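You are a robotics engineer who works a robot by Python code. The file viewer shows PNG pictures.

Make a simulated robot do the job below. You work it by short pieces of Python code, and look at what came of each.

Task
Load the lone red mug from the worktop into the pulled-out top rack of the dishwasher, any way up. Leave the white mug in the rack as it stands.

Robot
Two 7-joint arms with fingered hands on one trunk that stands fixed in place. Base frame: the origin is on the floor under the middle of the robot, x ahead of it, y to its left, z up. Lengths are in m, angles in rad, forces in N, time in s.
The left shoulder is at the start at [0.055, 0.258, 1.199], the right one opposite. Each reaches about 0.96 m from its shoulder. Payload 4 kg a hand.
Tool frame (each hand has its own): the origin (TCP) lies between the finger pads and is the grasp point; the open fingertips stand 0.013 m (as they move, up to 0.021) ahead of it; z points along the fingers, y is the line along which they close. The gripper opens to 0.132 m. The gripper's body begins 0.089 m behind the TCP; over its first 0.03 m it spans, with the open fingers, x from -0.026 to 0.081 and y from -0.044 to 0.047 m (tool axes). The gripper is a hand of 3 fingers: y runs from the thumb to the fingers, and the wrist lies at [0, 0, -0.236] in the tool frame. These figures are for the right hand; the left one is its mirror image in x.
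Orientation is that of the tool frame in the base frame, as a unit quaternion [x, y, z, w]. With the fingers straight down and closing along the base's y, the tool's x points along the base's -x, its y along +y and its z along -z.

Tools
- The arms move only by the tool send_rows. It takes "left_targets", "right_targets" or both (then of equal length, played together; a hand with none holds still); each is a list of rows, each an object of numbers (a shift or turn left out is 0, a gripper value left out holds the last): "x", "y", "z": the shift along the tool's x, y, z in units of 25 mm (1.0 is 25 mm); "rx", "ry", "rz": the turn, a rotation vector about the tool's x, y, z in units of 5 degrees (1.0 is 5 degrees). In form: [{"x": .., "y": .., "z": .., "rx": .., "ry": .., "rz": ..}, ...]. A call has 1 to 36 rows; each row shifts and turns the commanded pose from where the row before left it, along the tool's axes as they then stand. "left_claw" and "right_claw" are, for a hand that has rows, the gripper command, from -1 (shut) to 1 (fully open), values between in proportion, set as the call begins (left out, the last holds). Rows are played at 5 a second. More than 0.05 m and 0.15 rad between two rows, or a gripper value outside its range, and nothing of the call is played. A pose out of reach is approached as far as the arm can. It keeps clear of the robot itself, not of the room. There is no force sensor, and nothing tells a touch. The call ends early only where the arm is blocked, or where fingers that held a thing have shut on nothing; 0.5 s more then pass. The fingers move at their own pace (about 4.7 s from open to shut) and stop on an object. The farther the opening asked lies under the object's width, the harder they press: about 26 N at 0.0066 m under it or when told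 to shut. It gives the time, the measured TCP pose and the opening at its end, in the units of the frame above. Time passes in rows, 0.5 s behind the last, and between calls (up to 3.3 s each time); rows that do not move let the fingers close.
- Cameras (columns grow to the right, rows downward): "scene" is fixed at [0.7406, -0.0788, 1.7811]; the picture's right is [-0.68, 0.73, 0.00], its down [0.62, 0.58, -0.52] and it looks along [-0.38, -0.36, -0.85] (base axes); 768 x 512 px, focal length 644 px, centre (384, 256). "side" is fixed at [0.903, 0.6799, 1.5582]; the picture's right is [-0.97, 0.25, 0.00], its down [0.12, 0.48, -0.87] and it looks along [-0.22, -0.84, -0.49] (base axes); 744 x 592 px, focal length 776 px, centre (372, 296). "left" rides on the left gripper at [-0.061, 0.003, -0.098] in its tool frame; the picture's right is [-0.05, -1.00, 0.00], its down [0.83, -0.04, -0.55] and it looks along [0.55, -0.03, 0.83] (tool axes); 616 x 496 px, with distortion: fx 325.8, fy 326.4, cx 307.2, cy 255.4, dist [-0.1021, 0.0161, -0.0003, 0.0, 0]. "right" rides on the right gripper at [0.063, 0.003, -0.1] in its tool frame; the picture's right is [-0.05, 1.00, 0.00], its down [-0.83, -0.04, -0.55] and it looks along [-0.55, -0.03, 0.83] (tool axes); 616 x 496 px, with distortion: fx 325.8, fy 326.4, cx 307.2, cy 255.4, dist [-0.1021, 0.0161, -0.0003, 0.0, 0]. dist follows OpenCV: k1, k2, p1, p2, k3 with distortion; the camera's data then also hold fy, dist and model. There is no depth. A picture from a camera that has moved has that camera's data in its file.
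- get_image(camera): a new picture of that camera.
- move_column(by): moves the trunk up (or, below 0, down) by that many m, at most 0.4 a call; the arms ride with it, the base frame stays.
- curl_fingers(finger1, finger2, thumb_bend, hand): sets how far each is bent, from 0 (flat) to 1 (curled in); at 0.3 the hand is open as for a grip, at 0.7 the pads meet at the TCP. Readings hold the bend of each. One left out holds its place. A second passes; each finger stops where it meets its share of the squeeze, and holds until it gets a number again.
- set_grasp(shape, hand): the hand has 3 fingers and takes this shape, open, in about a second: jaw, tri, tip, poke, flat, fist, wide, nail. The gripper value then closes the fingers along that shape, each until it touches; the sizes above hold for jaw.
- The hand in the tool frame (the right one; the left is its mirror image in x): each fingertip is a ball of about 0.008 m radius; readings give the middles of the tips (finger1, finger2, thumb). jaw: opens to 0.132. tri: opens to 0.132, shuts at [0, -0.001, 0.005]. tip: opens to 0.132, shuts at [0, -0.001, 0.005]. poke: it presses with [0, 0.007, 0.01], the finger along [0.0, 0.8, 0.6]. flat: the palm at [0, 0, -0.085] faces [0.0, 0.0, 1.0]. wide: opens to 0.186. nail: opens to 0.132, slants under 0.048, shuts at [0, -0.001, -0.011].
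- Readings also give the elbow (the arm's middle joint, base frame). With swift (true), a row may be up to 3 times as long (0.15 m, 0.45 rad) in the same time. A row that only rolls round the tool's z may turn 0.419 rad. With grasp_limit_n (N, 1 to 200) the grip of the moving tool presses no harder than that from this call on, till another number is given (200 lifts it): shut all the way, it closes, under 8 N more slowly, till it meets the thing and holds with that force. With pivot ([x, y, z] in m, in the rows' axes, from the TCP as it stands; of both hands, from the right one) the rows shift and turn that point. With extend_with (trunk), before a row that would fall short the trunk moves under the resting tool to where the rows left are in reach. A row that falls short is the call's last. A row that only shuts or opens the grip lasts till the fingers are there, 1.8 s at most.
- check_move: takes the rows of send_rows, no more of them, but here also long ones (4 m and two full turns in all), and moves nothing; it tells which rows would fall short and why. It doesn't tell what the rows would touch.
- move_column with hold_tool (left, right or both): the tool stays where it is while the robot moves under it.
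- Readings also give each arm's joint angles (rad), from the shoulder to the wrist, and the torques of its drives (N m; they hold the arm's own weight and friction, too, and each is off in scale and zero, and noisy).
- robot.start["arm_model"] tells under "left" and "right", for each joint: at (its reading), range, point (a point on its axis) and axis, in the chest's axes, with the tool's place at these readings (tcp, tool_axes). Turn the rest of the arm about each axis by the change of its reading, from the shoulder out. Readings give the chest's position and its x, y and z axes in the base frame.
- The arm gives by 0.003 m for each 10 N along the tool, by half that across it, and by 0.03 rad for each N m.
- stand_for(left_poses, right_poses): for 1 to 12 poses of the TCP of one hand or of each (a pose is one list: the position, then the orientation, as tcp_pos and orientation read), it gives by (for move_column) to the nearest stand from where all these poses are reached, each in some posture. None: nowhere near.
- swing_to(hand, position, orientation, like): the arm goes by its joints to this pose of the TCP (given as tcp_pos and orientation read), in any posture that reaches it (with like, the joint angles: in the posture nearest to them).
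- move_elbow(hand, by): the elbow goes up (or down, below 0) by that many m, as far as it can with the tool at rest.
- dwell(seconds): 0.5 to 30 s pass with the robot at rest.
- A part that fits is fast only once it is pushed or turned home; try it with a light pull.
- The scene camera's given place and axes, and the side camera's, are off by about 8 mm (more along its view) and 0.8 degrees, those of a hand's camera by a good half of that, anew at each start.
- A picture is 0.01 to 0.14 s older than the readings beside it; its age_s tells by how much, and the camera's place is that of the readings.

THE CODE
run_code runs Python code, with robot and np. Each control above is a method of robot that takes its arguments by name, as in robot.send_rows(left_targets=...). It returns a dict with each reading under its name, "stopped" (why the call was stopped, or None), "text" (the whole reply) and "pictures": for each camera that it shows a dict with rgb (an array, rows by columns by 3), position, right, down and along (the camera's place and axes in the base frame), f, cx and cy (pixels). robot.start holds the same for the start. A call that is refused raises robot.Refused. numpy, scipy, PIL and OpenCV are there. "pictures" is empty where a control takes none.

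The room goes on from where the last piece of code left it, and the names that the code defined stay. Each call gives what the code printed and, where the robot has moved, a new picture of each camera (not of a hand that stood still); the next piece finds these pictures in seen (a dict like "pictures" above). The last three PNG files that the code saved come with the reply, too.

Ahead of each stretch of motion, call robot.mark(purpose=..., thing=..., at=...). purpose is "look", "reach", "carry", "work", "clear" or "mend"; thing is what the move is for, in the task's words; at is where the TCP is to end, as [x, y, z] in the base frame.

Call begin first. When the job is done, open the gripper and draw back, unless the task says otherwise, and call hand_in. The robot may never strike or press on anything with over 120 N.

Request:
begin()

```text
The code runs in /workdir/runs/start0.
time_s: 0.0
left_tcp_pos: [0.4889, -0.0429, 1.1962]
left_orientation: [0.001, 1.0, 0.0, -0.001]
left_opening: 0.1319
left_shape: jaw
left_bend: [0.3, 0.3, 0.3]
left_fingertips: [[-0.0122, 0.0735, 0.0046], [0.0118, 0.0733, 0.0047], [0.0002, -0.0744, 0.0039]]
left_joint angles: [2.016, 0.197, -1.368, 1.292, -1.34, 1.897, -0.408]
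left_joint torques: [21.69, 2.92, 9.45, 0.69, 0.84, 0.07, 0.05]
left_elbow: [0.3762, 0.2944, 1.3076]
right_tcp_pos: [0.3929, -0.4289, 1.213]
right_orientation: [0.0, 1.0, 0.001, 0.0]
right_opening: 0.1318
right_shape: jaw
right_bend: [0.3, 0.3, 0.3]
right_fingertips: [[0.0112, 0.0738, 0.0046], [-0.0116, 0.0739, 0.005], [0.0002, -0.0746, 0.0039]]
right_joint angles: [0.276, 1.918, 0.278, 1.801, -1.119, 1.876, 1.899]
right_joint torques: [8.14, 13.58, 8.19, -3.14, 0.75, -0.1, -0.1]
right_elbow: [0.0696, -0.5735, 1.3248]
trunk travel left (down, up): [-0.232, 0.23]
chest position: [0.019, -0.0019, 1.2051]
chest axes: [[0.9903, -0.0001, -0.1392], [0.0004, 1.0, 0.0019], [0.1392, -0.002, 0.9903]]
at 0 s; pictures: scene, right, left, side
```

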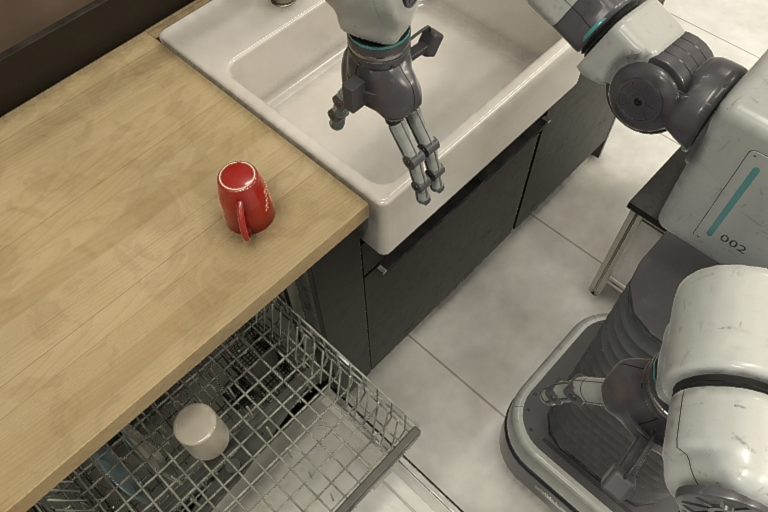

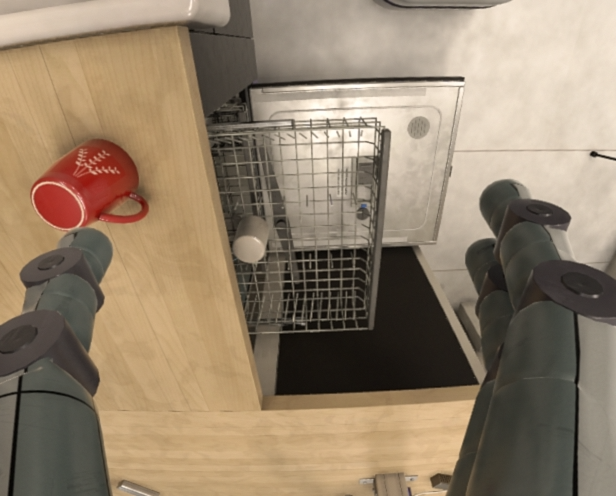

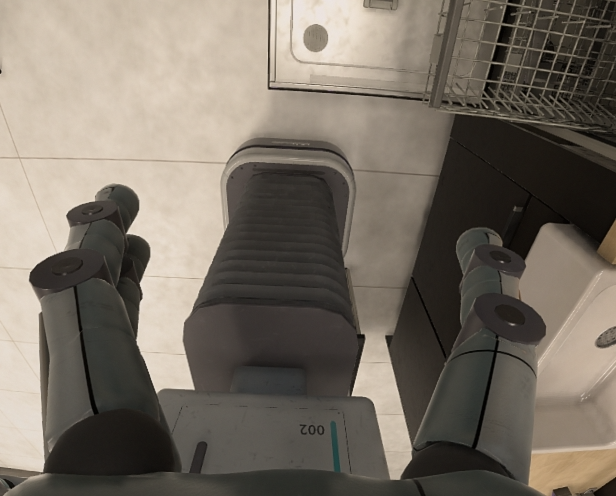

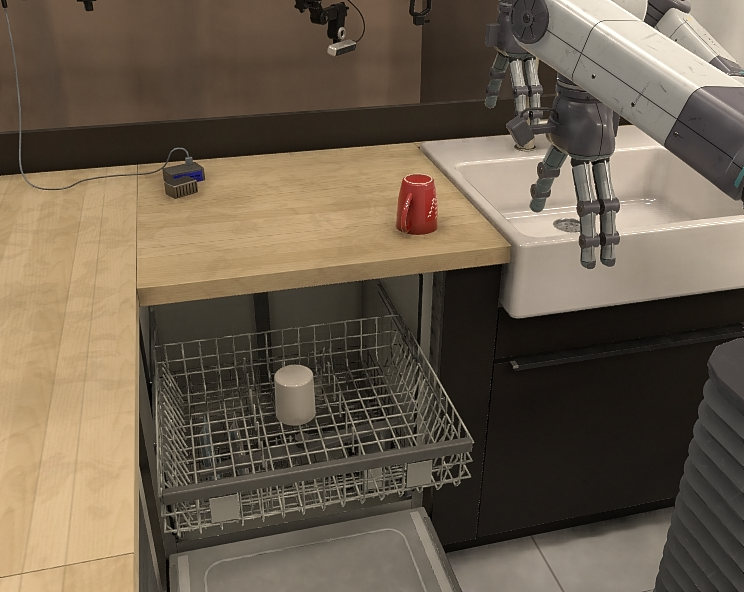

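```python
from PIL import Image
import cv2
S=robot.start
print(S.keys())
P=S['pictures']
for k,v in P.items():
    print(k,{a:(b if a!='rgb' else b.shape) for a,b in v.items()})
print(S['arm_model'])
def crop(pic,box,s,name,grid=None):
    im=Image.fromarray(pic['rgb']).crop(box)
    im=im.resize((im.width*s,im.height*s),Image.BICUBIC)
    if grid:
        from PIL import ImageDraw
        d=ImageDraw.Draw(im)
        for x in range((box[0]//grid+1)*grid,box[2],grid):
            X=(x-box[0]+.5)*s; d.line([(X,0),(X,8)],fill=(0,255,255)); d.text((X+2,8),str(x),fill=(0,255,255))
        for y in range((box[1]//grid+1)*grid,box[3],grid):
            Y=(y-box[1]+.5)*s; d.line([(0,Y),(8,Y)],fill=(0,255,255)); d.text((10,Y-4),str(y),fill=(0,255,255))
    im.save(name)
crop(P['scene'],(190,140,310,260),8,'a.png',10)
crop(P['side'],(370,155,470,255),9,'b.png',10)
crop(P['right'],(15,120,165,250),7,'c.png',10)
```

```text
dict_keys(['stopped', 'text', 'time_s', 'left_tcp_pos', 'left_orientation', 'left_opening', 'left_shape', 'left_bend', 'left_fingertips', 'left_joint angles', 'left_joint torques', 'left_elbow', 'right_tcp_pos', 'right_orientation', 'right_opening', 'right_shape', 'right_bend', 'right_fingertips', 'right_joint angles', 'right_joint torques', 'right_elbow', 'trunk travel left (down, up)', 'chest position', 'chest axes', 'pictures', 'arm_model'])
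scene {'position': array([ 0.7406, -0.0788,  1.7811]), 'right': array([-0.6841,  0.7294,  0.    ]), 'down': array([ 0.6214,  0.5828, -0.5236]), 'along': array([-0.3819, -0.3582, -0.852 ]), 'f': 644.4, 'cx': 384.0, 'cy': 256.0, 'age_s': 0.046, 'rgb': (512, 768, 3)}
right {'position': array([ 0.3299, -0.4268,  1.3136]), 'right': array([0.0541, 0.9986, 0.001 ]), 'down': array([ 0.8307, -0.0455,  0.5549]), 'along': array([ 0.5542, -0.0292, -0.8319]), 'f': 325.8, 'cx': 307.2, 'cy': 255.4, 'fy': 326.4, 'dist': array([-0.1021,  0.0161, -0.0003,  0.    ,  0.    ]), 'model': 'radial', 'age_s': 0.054, 'rgb': (496, 616, 3)}
left {'position': array([ 0.5503, -0.0408,  1.2929]), 'right': array([ 4.990e-02, -9.987e-01, -4.000e-04]), 'down': array([-0.8302, -0.0417,  0.5558]), 'along': array([-0.5552, -0.0274, -0.8313]), 'f': 325.8, 'cx': 307.2, 'cy': 255.4, 'fy': 326.4, 'dist': array([-0.1021,  0.0161, -0.0003,  0.    ,  0.    ]), 'model': 'radial', 'age_s': 0.033, 'rgb': (496, 616, 3)}
side {'position': array([0.903 , 0.6799, 1.5582]), 'right': array([-0.968 ,  0.2511,  0.    ]), 'down': array([ 0.1243,  0.4791, -0.8689]), 'along': array([-0.2182, -0.8411, -0.4949]), 'f': 776.1, 'cx': 372.0, 'cy': 296.0, 'age_s': 0.05, 'rgb': (592, 744, 3)}
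{'left': {'at': [2.01568, 0.19775, -1.36816, 1.29189, -1.34041, 1.89682, -0.40841], 'range': [[-1.15192, 2.96706], [-0.40143, 2.56563], [-2.56563, 2.56563], [0.03491, 2.51327], [-2.86234, 2.86234], [-2.00713, 2.00713], [-3.00197, 3.00197]], 'point': [[0.0357, 0.1869, 0.0001], [0.0358, 0.2605, 0.0], [0.1258, 0.2806, 0.0433], [0.3386, 0.2971, 0.1526], [0.4035, 0.2079, 0.2076], [0.4268, -0.0378, 0.2938], [0.4345, -0.038, 0.2393]], 'axis': [[-0.0003, -1.0, 0.0019], [-0.4335, 0.0018, 0.9012], [-0.8837, -0.197, -0.4247], [0.4602, -0.1991, -0.8652], [-0.3259, 0.8686, -0.3732], [0.9091, 0.3963, 0.1284], [-0.1414, 0.0035, 0.99]], 'slides': [False, False, False, False, False, False, False], 'tcp': [0.4602, -0.0387, 0.0598], 'tool_axes': [[-0.99, 0.001, -0.1414], [0.0015, 1.0, -0.0033], [0.1414, -0.0035, -0.99]]}, 'right': {'at': [0.27663, 1.91794, 0.27803, 1.80205, -1.11945, 1.87588, 1.89874], 'range': [[-1.15192, 2.96706], [-0.40143, 2.56563], [-2.56563, 2.56563], [0.03491, 2.51327], [-2.86234, 2.86234], [-2.00713, 2.00713], [-3.00197, 3.00197]], 'point': [[0.0356, -0.1823, 0.0008], [0.0356, -0.2559, 0.001], [0.026, -0.3516, 0.0345], [0.0305, -0.5721, 0.1288], [0.1352, -0.5636, 0.1932], [0.3303, -0.4242, 0.2976], [0.3381, -0.4244, 0.2431]], 'axis': [[-0.0003, -1.0, 0.0019], [-0.961, -0.0003, -0.2764], [-0.0943, -0.9397, 0.3288], [-0.5136, 0.3289, 0.7925], [0.8518, 0.3069, 0.4246], [-0.3172, 0.9471, -0.0483], [0.1418, -0.003, -0.9899]], 'slides': [False, False, False, False, False, False, False], 'tcp': [0.3638, -0.4249, 0.0636], 'tool_axes': [[-0.9899, 0.0013, -0.1418], [0.0017, 1.0, -0.0027], [0.1418, -0.003, -0.9899]]}}
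at 0 s; pictures: a.png, b.png, c.png
```

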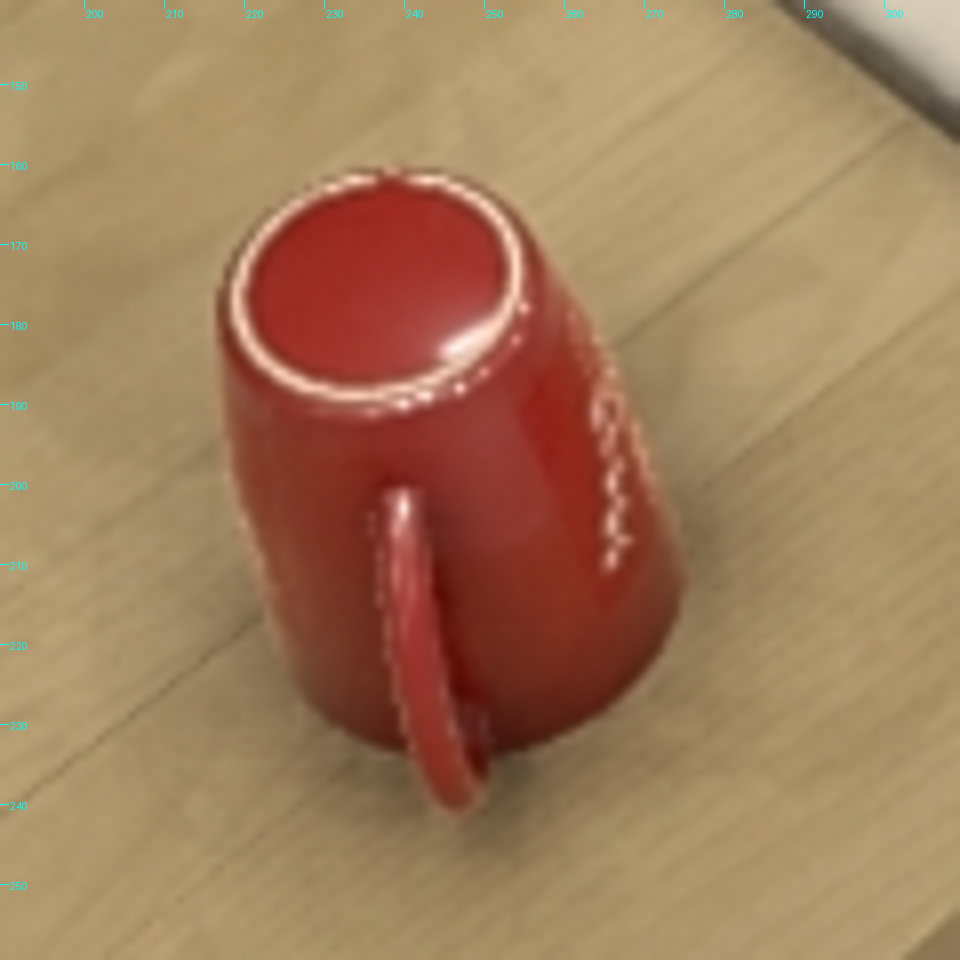

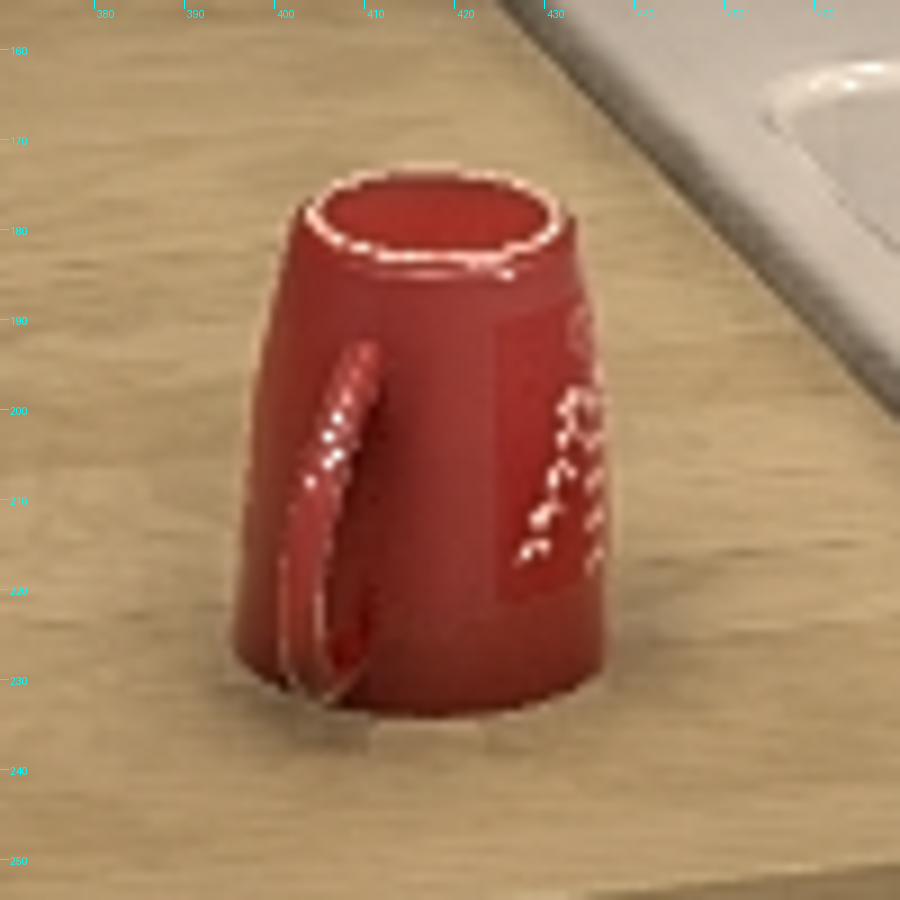

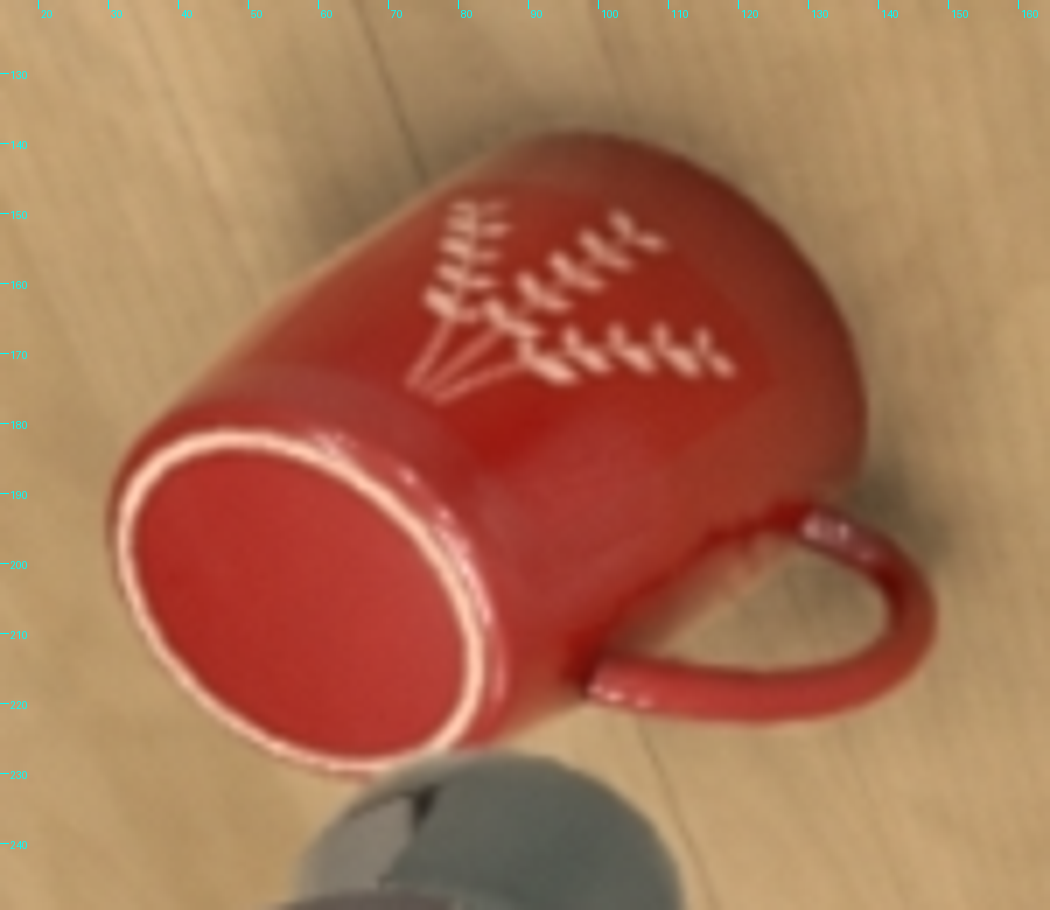

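```python
from scipy.spatial.transform import Rotation as Rot
def ray(pic,u,v):
    fy=pic.get('fy',pic['f'])
    if 'dist' in pic:
        K=np.array([[pic['f'],0,pic['cx']],[0,fy,pic['cy']],[0,0,1]])
        p=cv2.undistortPointsIter(np.array([[[u,v]]],float),K,np.array(pic['dist']),None,None,(3,100,1e-10))[0,0]
    else: p=[(u-pic['cx'])/pic['f'],(v-pic['cy'])/fy]
    d=pic['along']+p[0]*pic['right']+p[1]*pic['down']
    return np.array(pic['position']),d/np.linalg.norm(d)
def proj(pic,X):
    X=np.atleast_2d(X)-pic['position']
    x=X@pic['right']/(X@pic['along']); y=X@pic['down']/(X@pic['along'])
    if 'dist' in pic:
        k1,k2,p1,p2,k3=pic['dist']; r=x*x+y*y; g=1+k1*r+k2*r*r
        x,y=x*g+2*p1*x*y+p2*(r+2*x*x), y*g+p1*(r+2*y*y)+2*p2*x*y
    return np.c_[x*pic['f']+pic['cx'],y*pic.get('fy',pic['f'])+pic['cy']]
def tri(*obs):
    A=np.zeros((3,3));b=np.zeros(3);R=[]
    for pic,u,v in obs:
        o,d=ray(pic,u,v);M=np.eye(3)-np.outer(d,d);A+=M;b+=M@o;R.append((o,M))
    X=np.linalg.solve(A,b)
    return X.round(4),[round(float(np.linalg.norm(M@(X-o))),4) for o,M in R]
def onz(pic,u,v,z):
    o,d=ray(pic,u,v);return (o+d*(z-o[2])/d[2]).round(4)
sc,sd,rt,lf=P['scene'],P['side'],P['right'],P['left']
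o=[(sc,236.7,175.2),(sd,417.6,178.2),(rt,57,205.3)]
print(tri(*o),tri(*o[:2]),tri(*o[1:]),tri(o[0],o[2]))
crop(sc,(20,280,440,512),3,'a.png',20)
crop(sd,(140,300,490,550),4,'b.png',20)
crop(rt,(195,100,405,345),5,'c.png',10)
```

```text
(array([ 0.4489, -0.6818,  1.0112]), [0.0162, 0.0092, 0.015]) (array([ 0.4555, -0.6599,  1.0181]), [0.0091, 0.0091]) (array([ 0.4527, -0.7064,  1.0018]), [0.004, 0.004]) (array([ 0.4443, -0.6692,  1.0271]), [0.0137, 0.0137])
at 0 s; pictures: a.png, b.png, c.png
```

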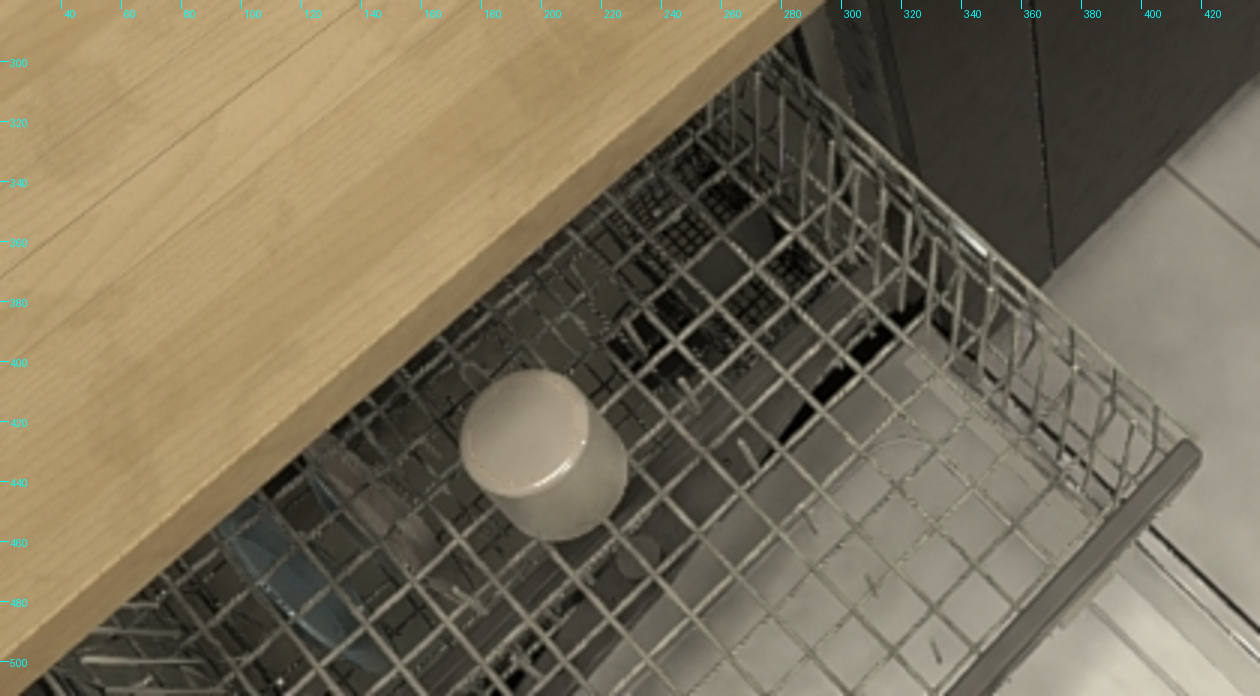

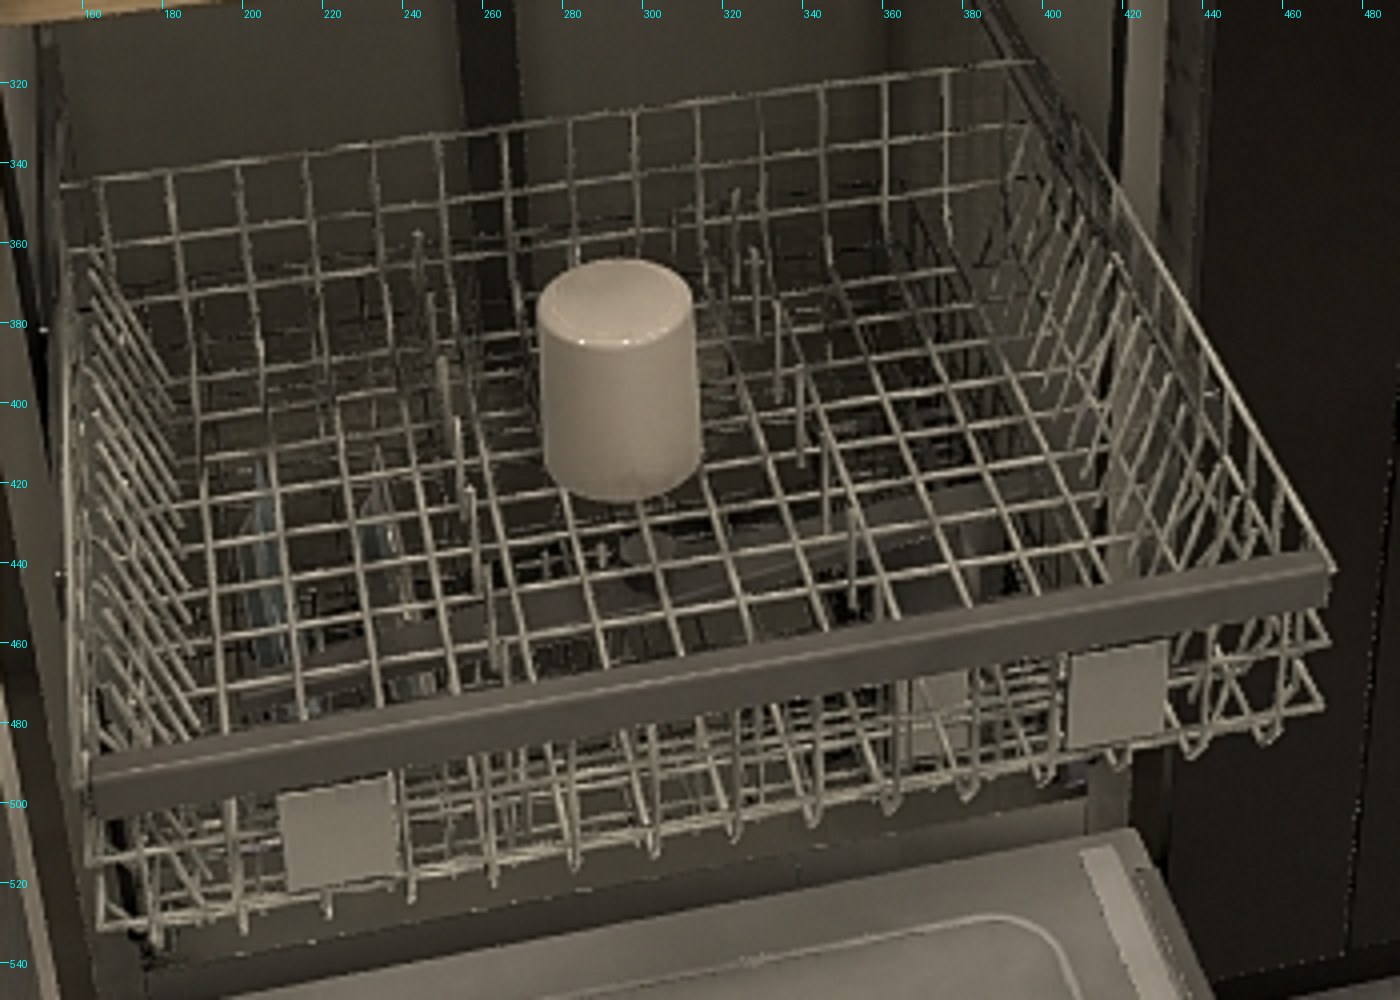

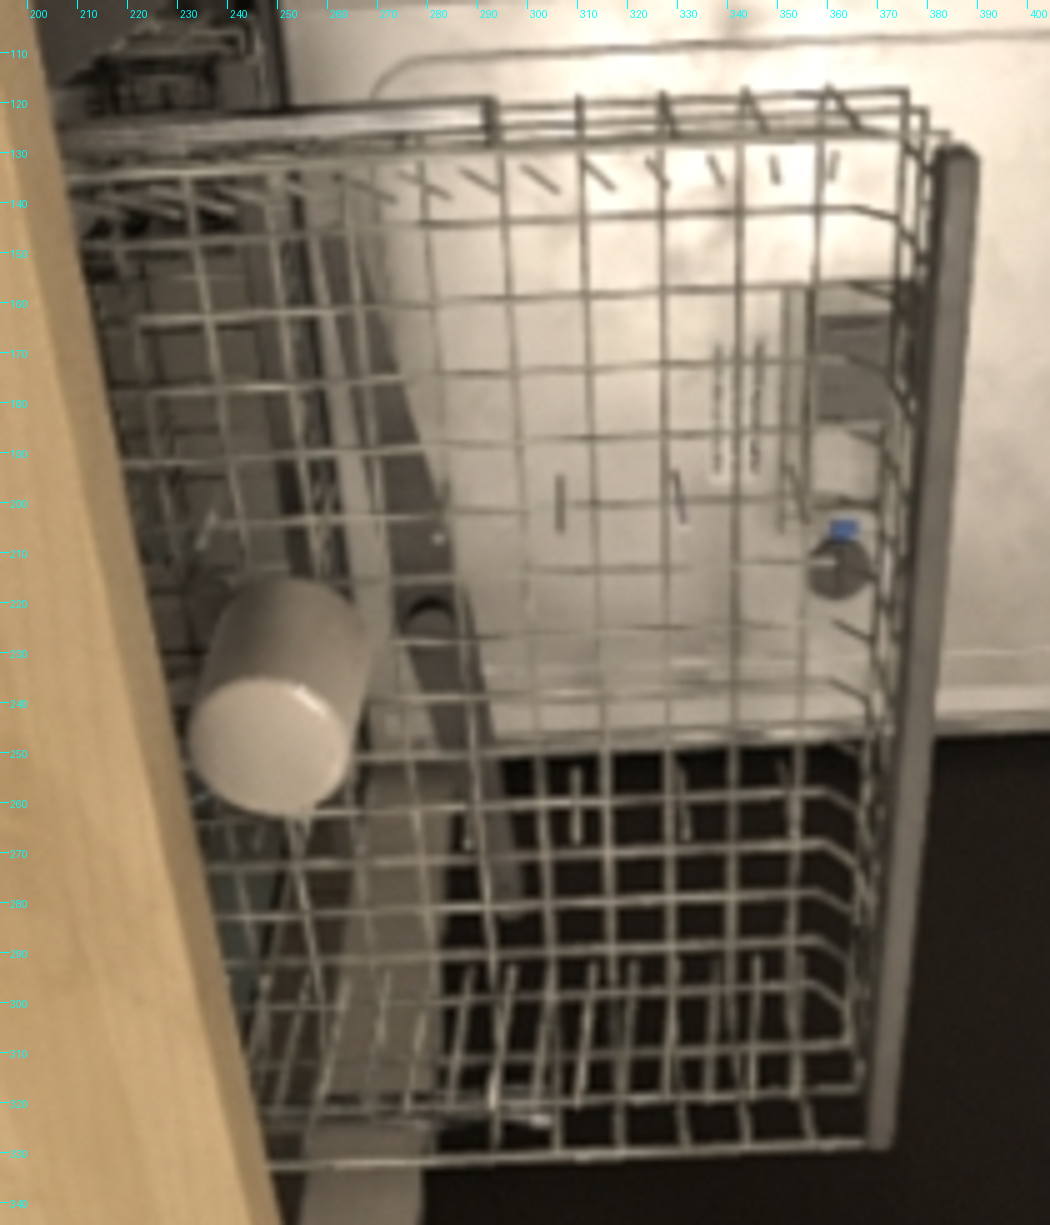

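```python
from PIL import ImageDraw
def tips(r,h):
    R=Rot.from_quat(r[h+'_orientation']);return np.array(r[h+'_tcp_pos'])+R.apply(r[h+'_fingertips'])
TR,TL=tips(S,'right'),tips(S,'left')
for n,p in (('sc',sc),('sd',sd)):
    print(n,proj(p,TR).round(1),proj(p,TL).round(1))
print(proj(rt,TR),proj(lf,TL))
def sheet(items,name,half=20,s=8,cols=4):
    W=2*half*s
    out=Image.new('RGB',(W*cols,W*((len(items)+cols-1)//cols)))
    for i,(pic,u,v) in enumerate(items):
        u=int(round(u));v=int(round(v))
        box=(u-half,v-half,u+half,v+half)
        im=Image.fromarray(pic['rgb']).crop(box).resize((W,W),Image.BICUBIC)
        d=ImageDraw.Draw(im)
        for x in range((box[0]//10+1)*10,box[2],10):
            X=(x-box[0]+.5)*s; d.line([(X,0),(X,8)],fill=(0,255,255)); d.text((X+2,8),str(x),fill=(0,255,255))
        for y in range((box[1]//10+1)*10,box[3],10):
            Y=(y-box[1]+.5)*s; d.line([(0,Y),(8,Y)],fill=(0,255,255)); d.text((10,Y-4),str(y),fill=(0,255,255))
        c=(half+.5)*s; d.ellipse([c-2,c-2,c+2,c+2],outline=(255,0,255))
        d.rectangle([0,0,W-1,W-1],outline=(255,255,255))
        out.paste(im,((i%cols)*W,(i//cols)*W))
    out.save(name)
sheet([(sc,424,198),(sc,438,187),(sc,336,123),(sc,548,397),(sd,589,262),(sd,609,260),(sd,537,206),(sd,491,102),(sc,368,206),(sd,511,246),(rt,178,27),(sd,138,289)],'a.png')
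sheet([(rt,262,410),(sc,415,430),(sd,470,441),(rt,386,130),(lf,434,104),(sd,163,493),(rt,370,328),(rt,464,79),(lf,269,88),(rt,251,85),(sd,423,508),(sc,160,37)],'b.png')
```

```text
sc [[423.2 181. ]
 [409.6 193.1]
 [324.1 119.1]] [[667.  515.9]
 [681.  494.6]
 [536.1 392.1]]
sd [[536.1 123.8]
 [522.  125.2]
 [491.4  97.7]] [[587.  255.6]
 [607.5 253. ]
 [537.6 200.8]]
[[510.48042619 204.58031765]
 [494.64622453 255.83063713]
 [121.2675714  249.23460594]] [[ 97.91213826 202.54054243]
 [116.1082297  258.8004049 ]
 [499.19832809 251.55400328]]
at 0 s; pictures: a.png, b.png
```

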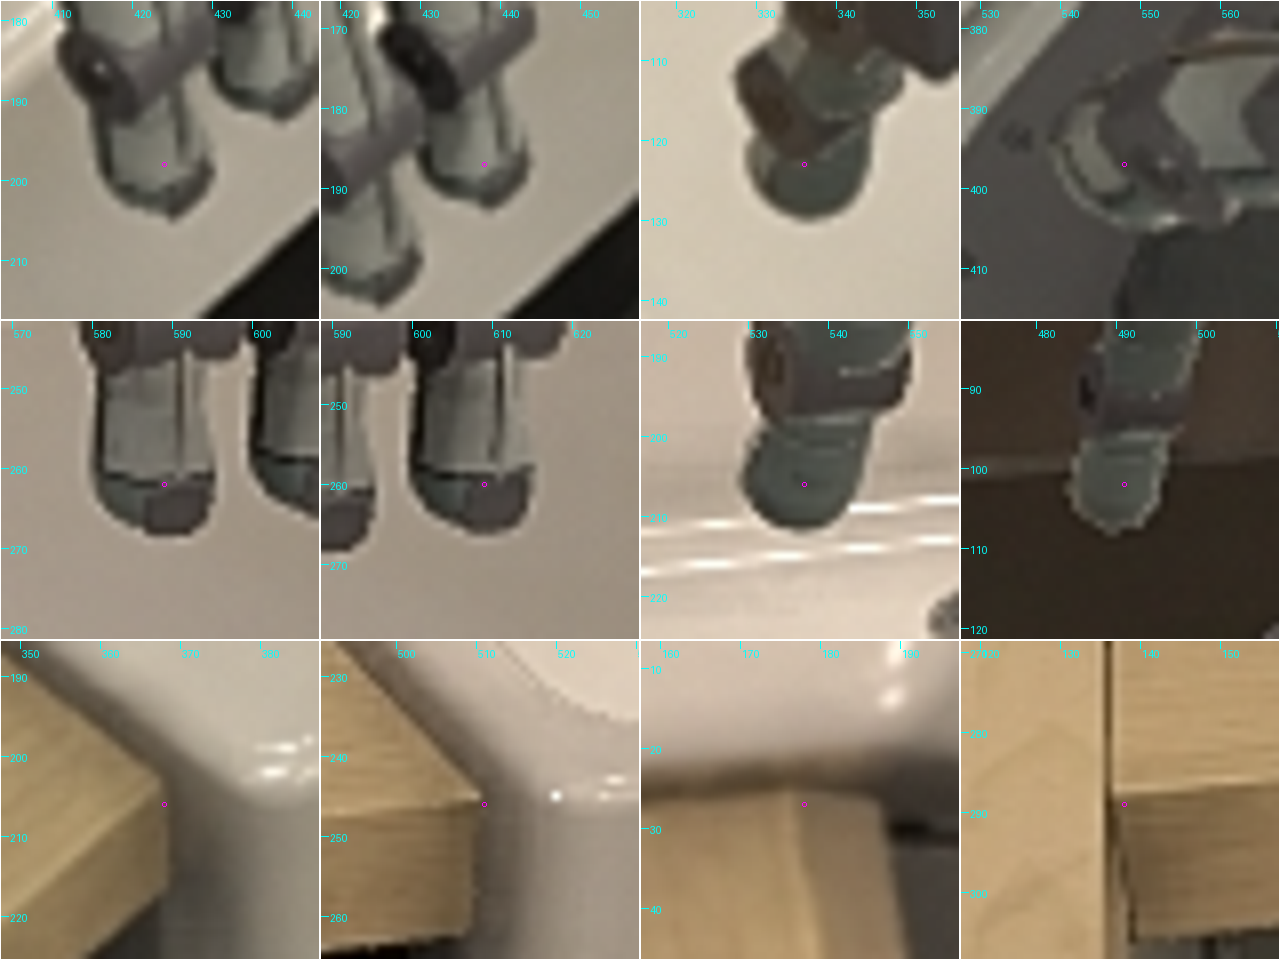

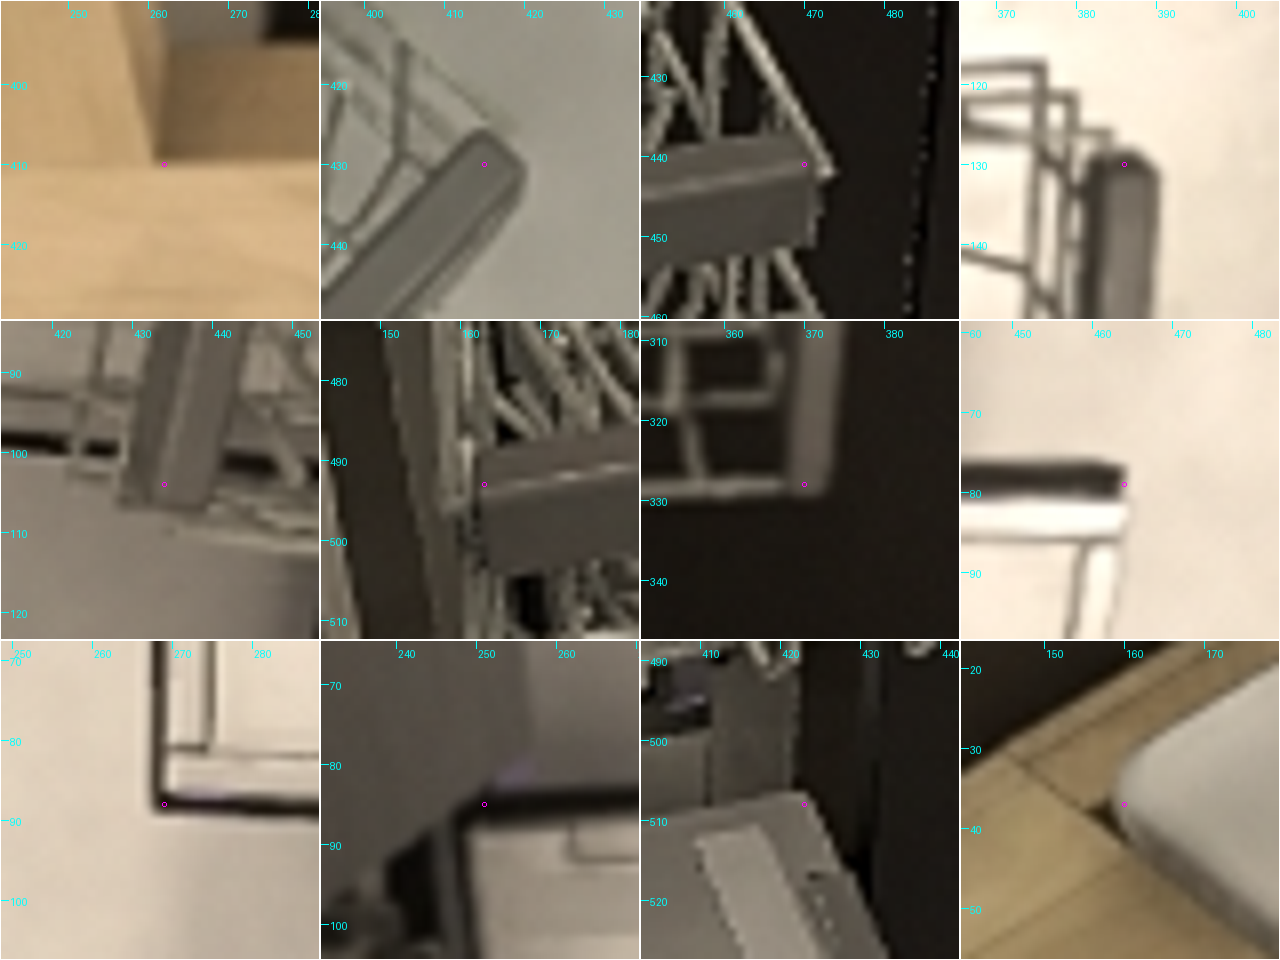

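```python
sheet([(rt,505,204),(rt,490,260),(rt,86,253),(lf,118,206),(lf,130,257),(lf,479,250)],'a.png',half=40,s=5,cols=3)
sheet([(sc,195,423),(sd,294,375),(rt,249,249),(sd,421,146),(sc,383,270),(sd,515,365),(lf,517,208),(sc,371,368),(sd,478,543),(lf,455,115)],'b.png',half=26,s=6,cols=4)
```

```text
at 0 s; pictures: a.png, b.png
```

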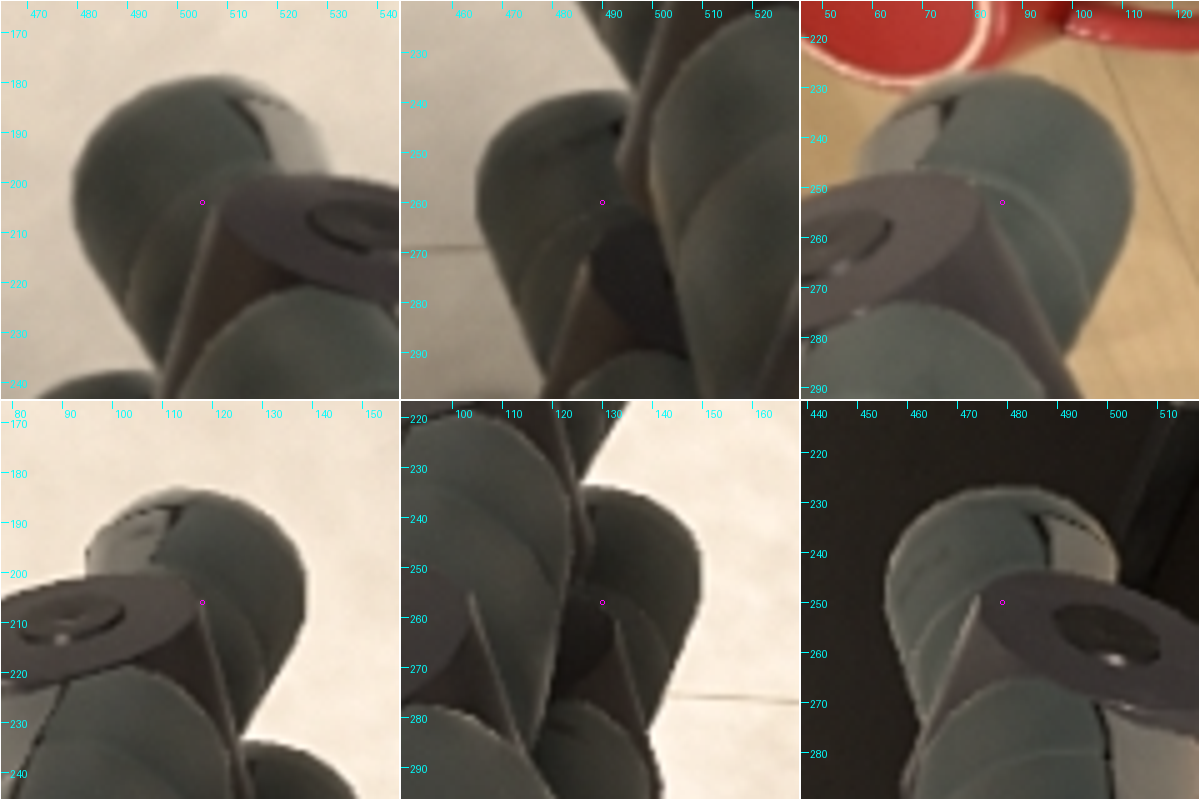

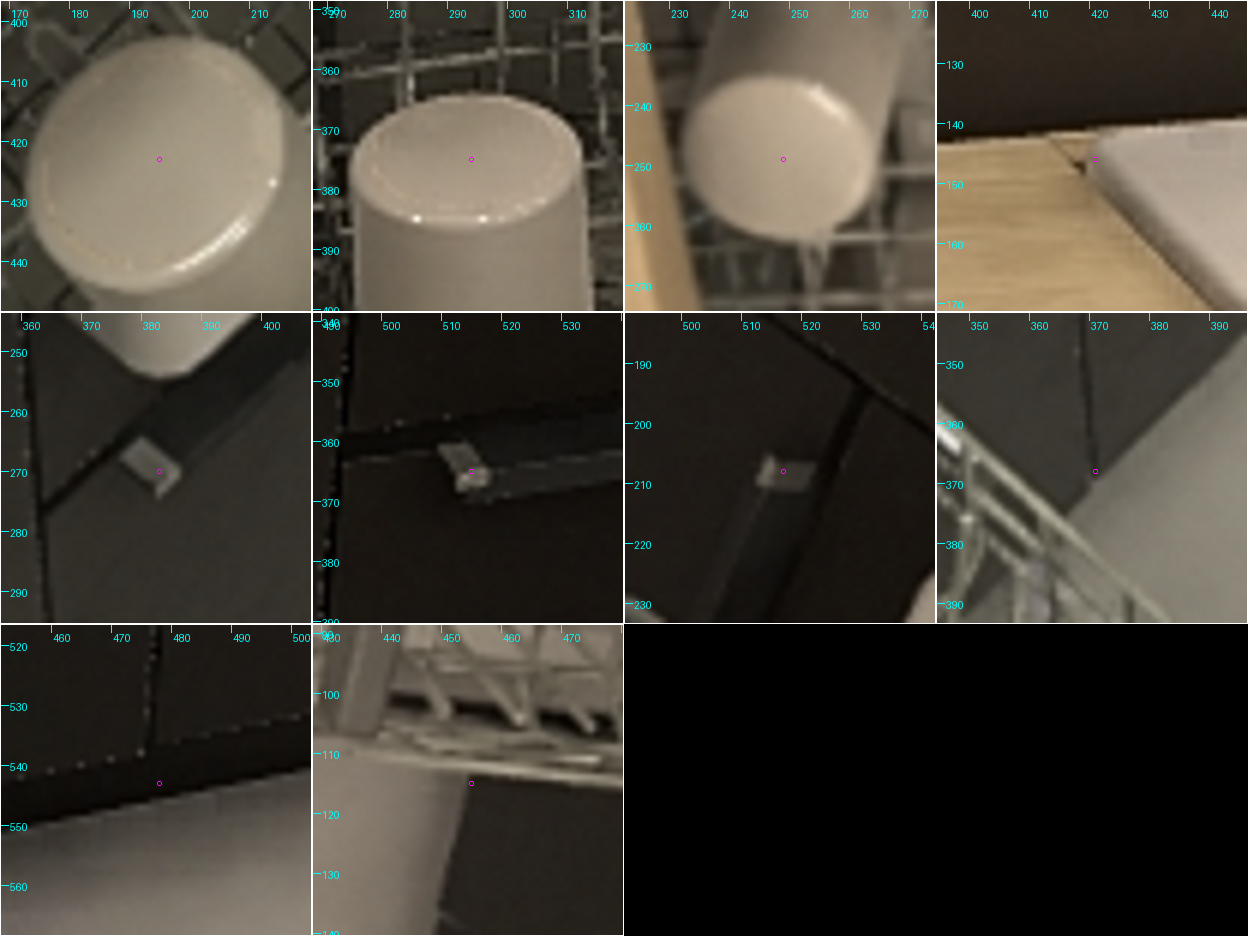

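```python
from scipy.optimize import least_squares
def adj(pic,p):
    B=np.c_[pic['right'],pic['down'],pic['along']]
    B2=B@Rot.from_rotvec(p[3:6]).as_matrix()
    q=dict(pic);q['position']=pic['position']+B@p[:3];q['right'],q['down'],q['along']=B2.T
    return q
CN=['scene','side','right','left']
# observations: (camname, pic, u, v, sigma)
known=[(TR[0],'scene',sc,436.6,185.5,1),(TR[1],'scene',sc,423,197.5,1),(TR[2],'scene',sc,336.5,122.5,1),(TL[2],'scene',sc,548,396,2),
(TL[0],'side',sd,587.7,261,1),(TL[1],'side',sd,607.5,258.7,1),(TL[2],'side',sd,536.6,204.7,1),(TR[2],'side',sd,489.8,102.5,1),
(TR[0],'right',rt,505,203,2.5),(TR[1],'right',rt,489,260,3),(TR[2],'right',rt,85,252,2.5),
(TL[0],'left',lf,116.5,204.5,2.5),(TL[1],'left',lf,129,254,3),(TL[2],'left',lf,479,248,2.5)]
pts={
'foot':[('scene',sc,236.7,175.2,.5),('side',sd,417.6,178.2,.5),('right',rt,57,205.3,1)],
'white':[('scene',sc,194.3,424,.7),('side',sd,293.2,375,.7),('right',rt,248.1,248.8,.7)],
'cc':[('scene',sc,368,203,1),('side',sd,510.5,245.3,1),('right',rt,176.5,25,1.5)],
'ccb':[('scene',sc,368.5,216.5,1),('side',sd,509,262,1),('right',rt,187.5,26.3,1.5)],
'ci':[('side',sd,136.4,288,1),('right',rt,260.7,409.6,1)],
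'rackc':[('scene',sc,418.5,427,1.5),('side',sd,473,442,1),('right',rt,384,126,1),('left',lf,432,107,2.5)],
'barfar':[('side',sd,162.6,491.5,1.5),('right',rt,371,329.3,1.5)],
'door':[('right',rt,464,81,1),('left',lf,269,86.5,1)],
'sink':[('scene',sc,155,37.5,1),('side',sd,417,146.6,1)],
'hdl':[('scene',sc,384.5,271,1),('side',sd,515,365.5,1),('left',lf,514,208.3,1)],
}
def solve():
    names=list(pts)
    x0=np.r_[np.zeros(24),np.concatenate([tri(*[o[1:4] for o in pts[n]])[0] for n in names])]
    def res(x):
        C={c:x[6*i:6*i+6] for i,c in enumerate(CN)};r=[]
        for c in CN:
            k=1 if c in('scene','side') else .65
            r+=list(C[c]/(k*np.array([.007,.007,.012,.012,.012,.012])))
        for X,c,p,u,v,s in known: r+=list((proj(adj(p,C[c]),X)[0]-[u,v])/s)
        XX={n:x[24+3*i:27+3*i] for i,n in enumerate(names)}
        for n in names:
            for c,p,u,v,s in pts[n]: r+=list((proj(adj(p,C[c]),XX[n])[0]-[u,v])/s)
        r+=[(XX['cc'][2]-XX['ci'][2])/.001,(XX['cc'][2]-XX['sink'][2])/.001]
        return np.array(r)
    s=least_squares(res,x0,x_scale=.01)
    cov=np.sqrt(np.diag(np.linalg.inv(s.jac.T@s.jac)))
    C={c:s.x[6*i:6*i+6] for i,c in enumerate(CN)}
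    for c in CN: print(c,C[c].round(4))
    XX={n:s.x[24+3*i:27+3*i] for i,n in enumerate(names)}
    for i,n in enumerate(names): print(n,XX[n].round(4),cov[24+3*i:27+3*i].round(4))
    print(s.cost,s.fun[24:].round(1))
    return C,XX
C,XX=solve()
Sc,Sd,Rt,Lf=[adj(P[c],C[c]) for c in CN]
```

```text
scene [-0.0048 -0.0051 -0.0007 -0.0009 -0.0135  0.0016]
side [-0.0066 -0.0025  0.0005  0.0025  0.0077 -0.0033]
right [ 0.0067 -0.0013  0.0095 -0.0024  0.0098 -0.0015]
left [-0.0001  0.0012 -0.0128 -0.0026  0.0079  0.001 ]
foot [ 0.4538 -0.6797  1.0156] [0.0013 0.0024 0.0022]
white [ 0.7328 -0.5701  0.6725] [0.0024 0.0035 0.0045]
cc [ 0.3054 -0.5502  0.9144] [0.002  0.0024 0.0031]
ccb [ 0.3058 -0.5493  0.8789] [0.002  0.0026 0.0036]
ci [ 0.9969 -0.5505  0.9143] [0.0035 0.0039 0.0031]
rackc [ 0.4708 -0.2791  0.6857] [0.0022 0.0025 0.0039]
barfar [ 0.9875 -0.2754  0.6989] [0.0041 0.0047 0.0055]
door [0.4406 0.061  0.2346] [0.0042 0.0055 0.0177]
sink [ 0.3014 -1.1518  0.9143] [0.0035 0.007  0.0033]
hdl [ 0.2594 -0.5606  0.6211] [0.0037 0.0052 0.0066]
11.99814294851113 [-0.5 -0.6 -0.4 -0.4  0.3  0.6  1.2  0.5 -0.7 -0.3 -0.1 -0.5  0.5  0.8
  0.  -0.6  0.1  0.3 -0.3 -0.4  0.4 -0.3 -0.5 -0.3  0.4  0.3 -0.   0.
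 -0.1 -0.   0.3  0.3 -0.1  0.3 -0.1 -0.3 -0.1  0.1  0.3  0.  -0.1  0.8
 -0.   0.  -0.4 -0.4  0.3 -0.1 -0.3  0.  -0.1  0.   0.  -0.   0.   0.1
 -0.2 -0.3 -0.3  0.4  0.5  0.   0.7  0.9  0.   0.  -0.   0.1 -0.1  0.1
 -0.1  0.1  0.2  0.1 -0.2 -0.5 -0.1  0.1  0.5 -0.   0.2 -0.3  0.1  0.1]
at 0 s; pictures: none, as the robot has not moved
```

```python
def ortho(pic,z,x0=.44,x1=1.03,y0=-.66,y1=-.24,res=.0006):
    xs=np.arange(x0,x1,res);ys=np.arange(y1,y0,-res)
    G=np.stack(np.meshgrid(xs,ys),-1).reshape(-1,2)
    uv=proj(pic,np.c_[G,np.full(len(G),z)]).reshape(len(ys),len(xs),2).astype(np.float32)
    return cv2.remap(pic['rgb'],uv[...,0],uv[...,1],cv2.INTER_CUBIC)
def hp(im):
    g=im.astype(np.float32).mean(2);return cv2.GaussianBlur(g,(0,0),2)-cv2.GaussianBlur(g,(0,0),8)
for z in np.arange(.55,.62,.004):
    a,b=[hp(ortho(p,z,.55,.69,-.6,-.45)) for p in (Sc,Sd)]
    c,d=[hp(ortho(p,z,.8,.92,-.55,-.42)) for p in (Rt,Sd)]
    print(round(z,3),np.corrcoef(a.ravel(),b.ravel())[0,1].round(2),np.corrcoef(c.ravel(),d.ravel())[0,1].round(2))
print('handle top',tri((Sc,239.7,201.5),(Sd,410,193.5),(Rt,99,216.5)))
print('handle out',tri((Sc,245,236),(Sd,403,226),(Rt,146,212)))
def overlay(pic,box,s,curves,name):
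    im=Image.fromarray(pic['rgb']).crop(box);im=im.resize((im.width*s,im.height*s),Image.BICUBIC);d=ImageDraw.Draw(im)
    for c in curves:
        uv=(proj(pic,c)-box[:2]+.5)*s
        d.line([tuple(p) for p in uv],fill=(0,255,255))
    if name: im.save(name)
    return im
def circ(c,r,z):
    t=np.linspace(0,2*np.pi,60);return np.c_[c[0]+r*np.cos(t),c[1]+r*np.sin(t),np.full(60,z)]
M=XX['foot']
cv=[circ(M,.028,M[2]),circ(M,.032,M[2]-.005),circ(M,.038,M[2]-.04),circ(M,.042,.9144)]
overlay(Sc,(190,140,310,260),7,cv,'a.png');overlay(Sd,(370,155,470,255),8,cv,'b.png');overlay(Rt,(15,120,165,250),6,cv,'c.png')
```

```text
0.55 -0.08 -0.07
0.554 -0.09 0.05
0.558 -0.03 0.08
0.562 0.02 0.09
0.566 -0.09 -0.09
0.57 0.02 -0.31
0.574 0.69 0.09
0.578 0.53 0.34
0.582 0.0 0.07
0.586 0.07 -0.06
0.59 0.09 -0.04
0.594 0.03 -0.02
0.598 -0.03 -0.1
0.602 -0.13 -0.03
0.606 -0.34 0.37
0.61 -0.17 -0.11
0.614 0.3 -0.29
0.618 -0.08 0.06
handle top (array([ 0.4773, -0.6511,  0.9978]), [0.0007, 0.0006, 0.0004])
handle out (array([ 0.4983, -0.6276,  0.9446]), [0.0034, 0.0025, 0.0022])
at 0 s; pictures: a.png, b.png, c.png
```

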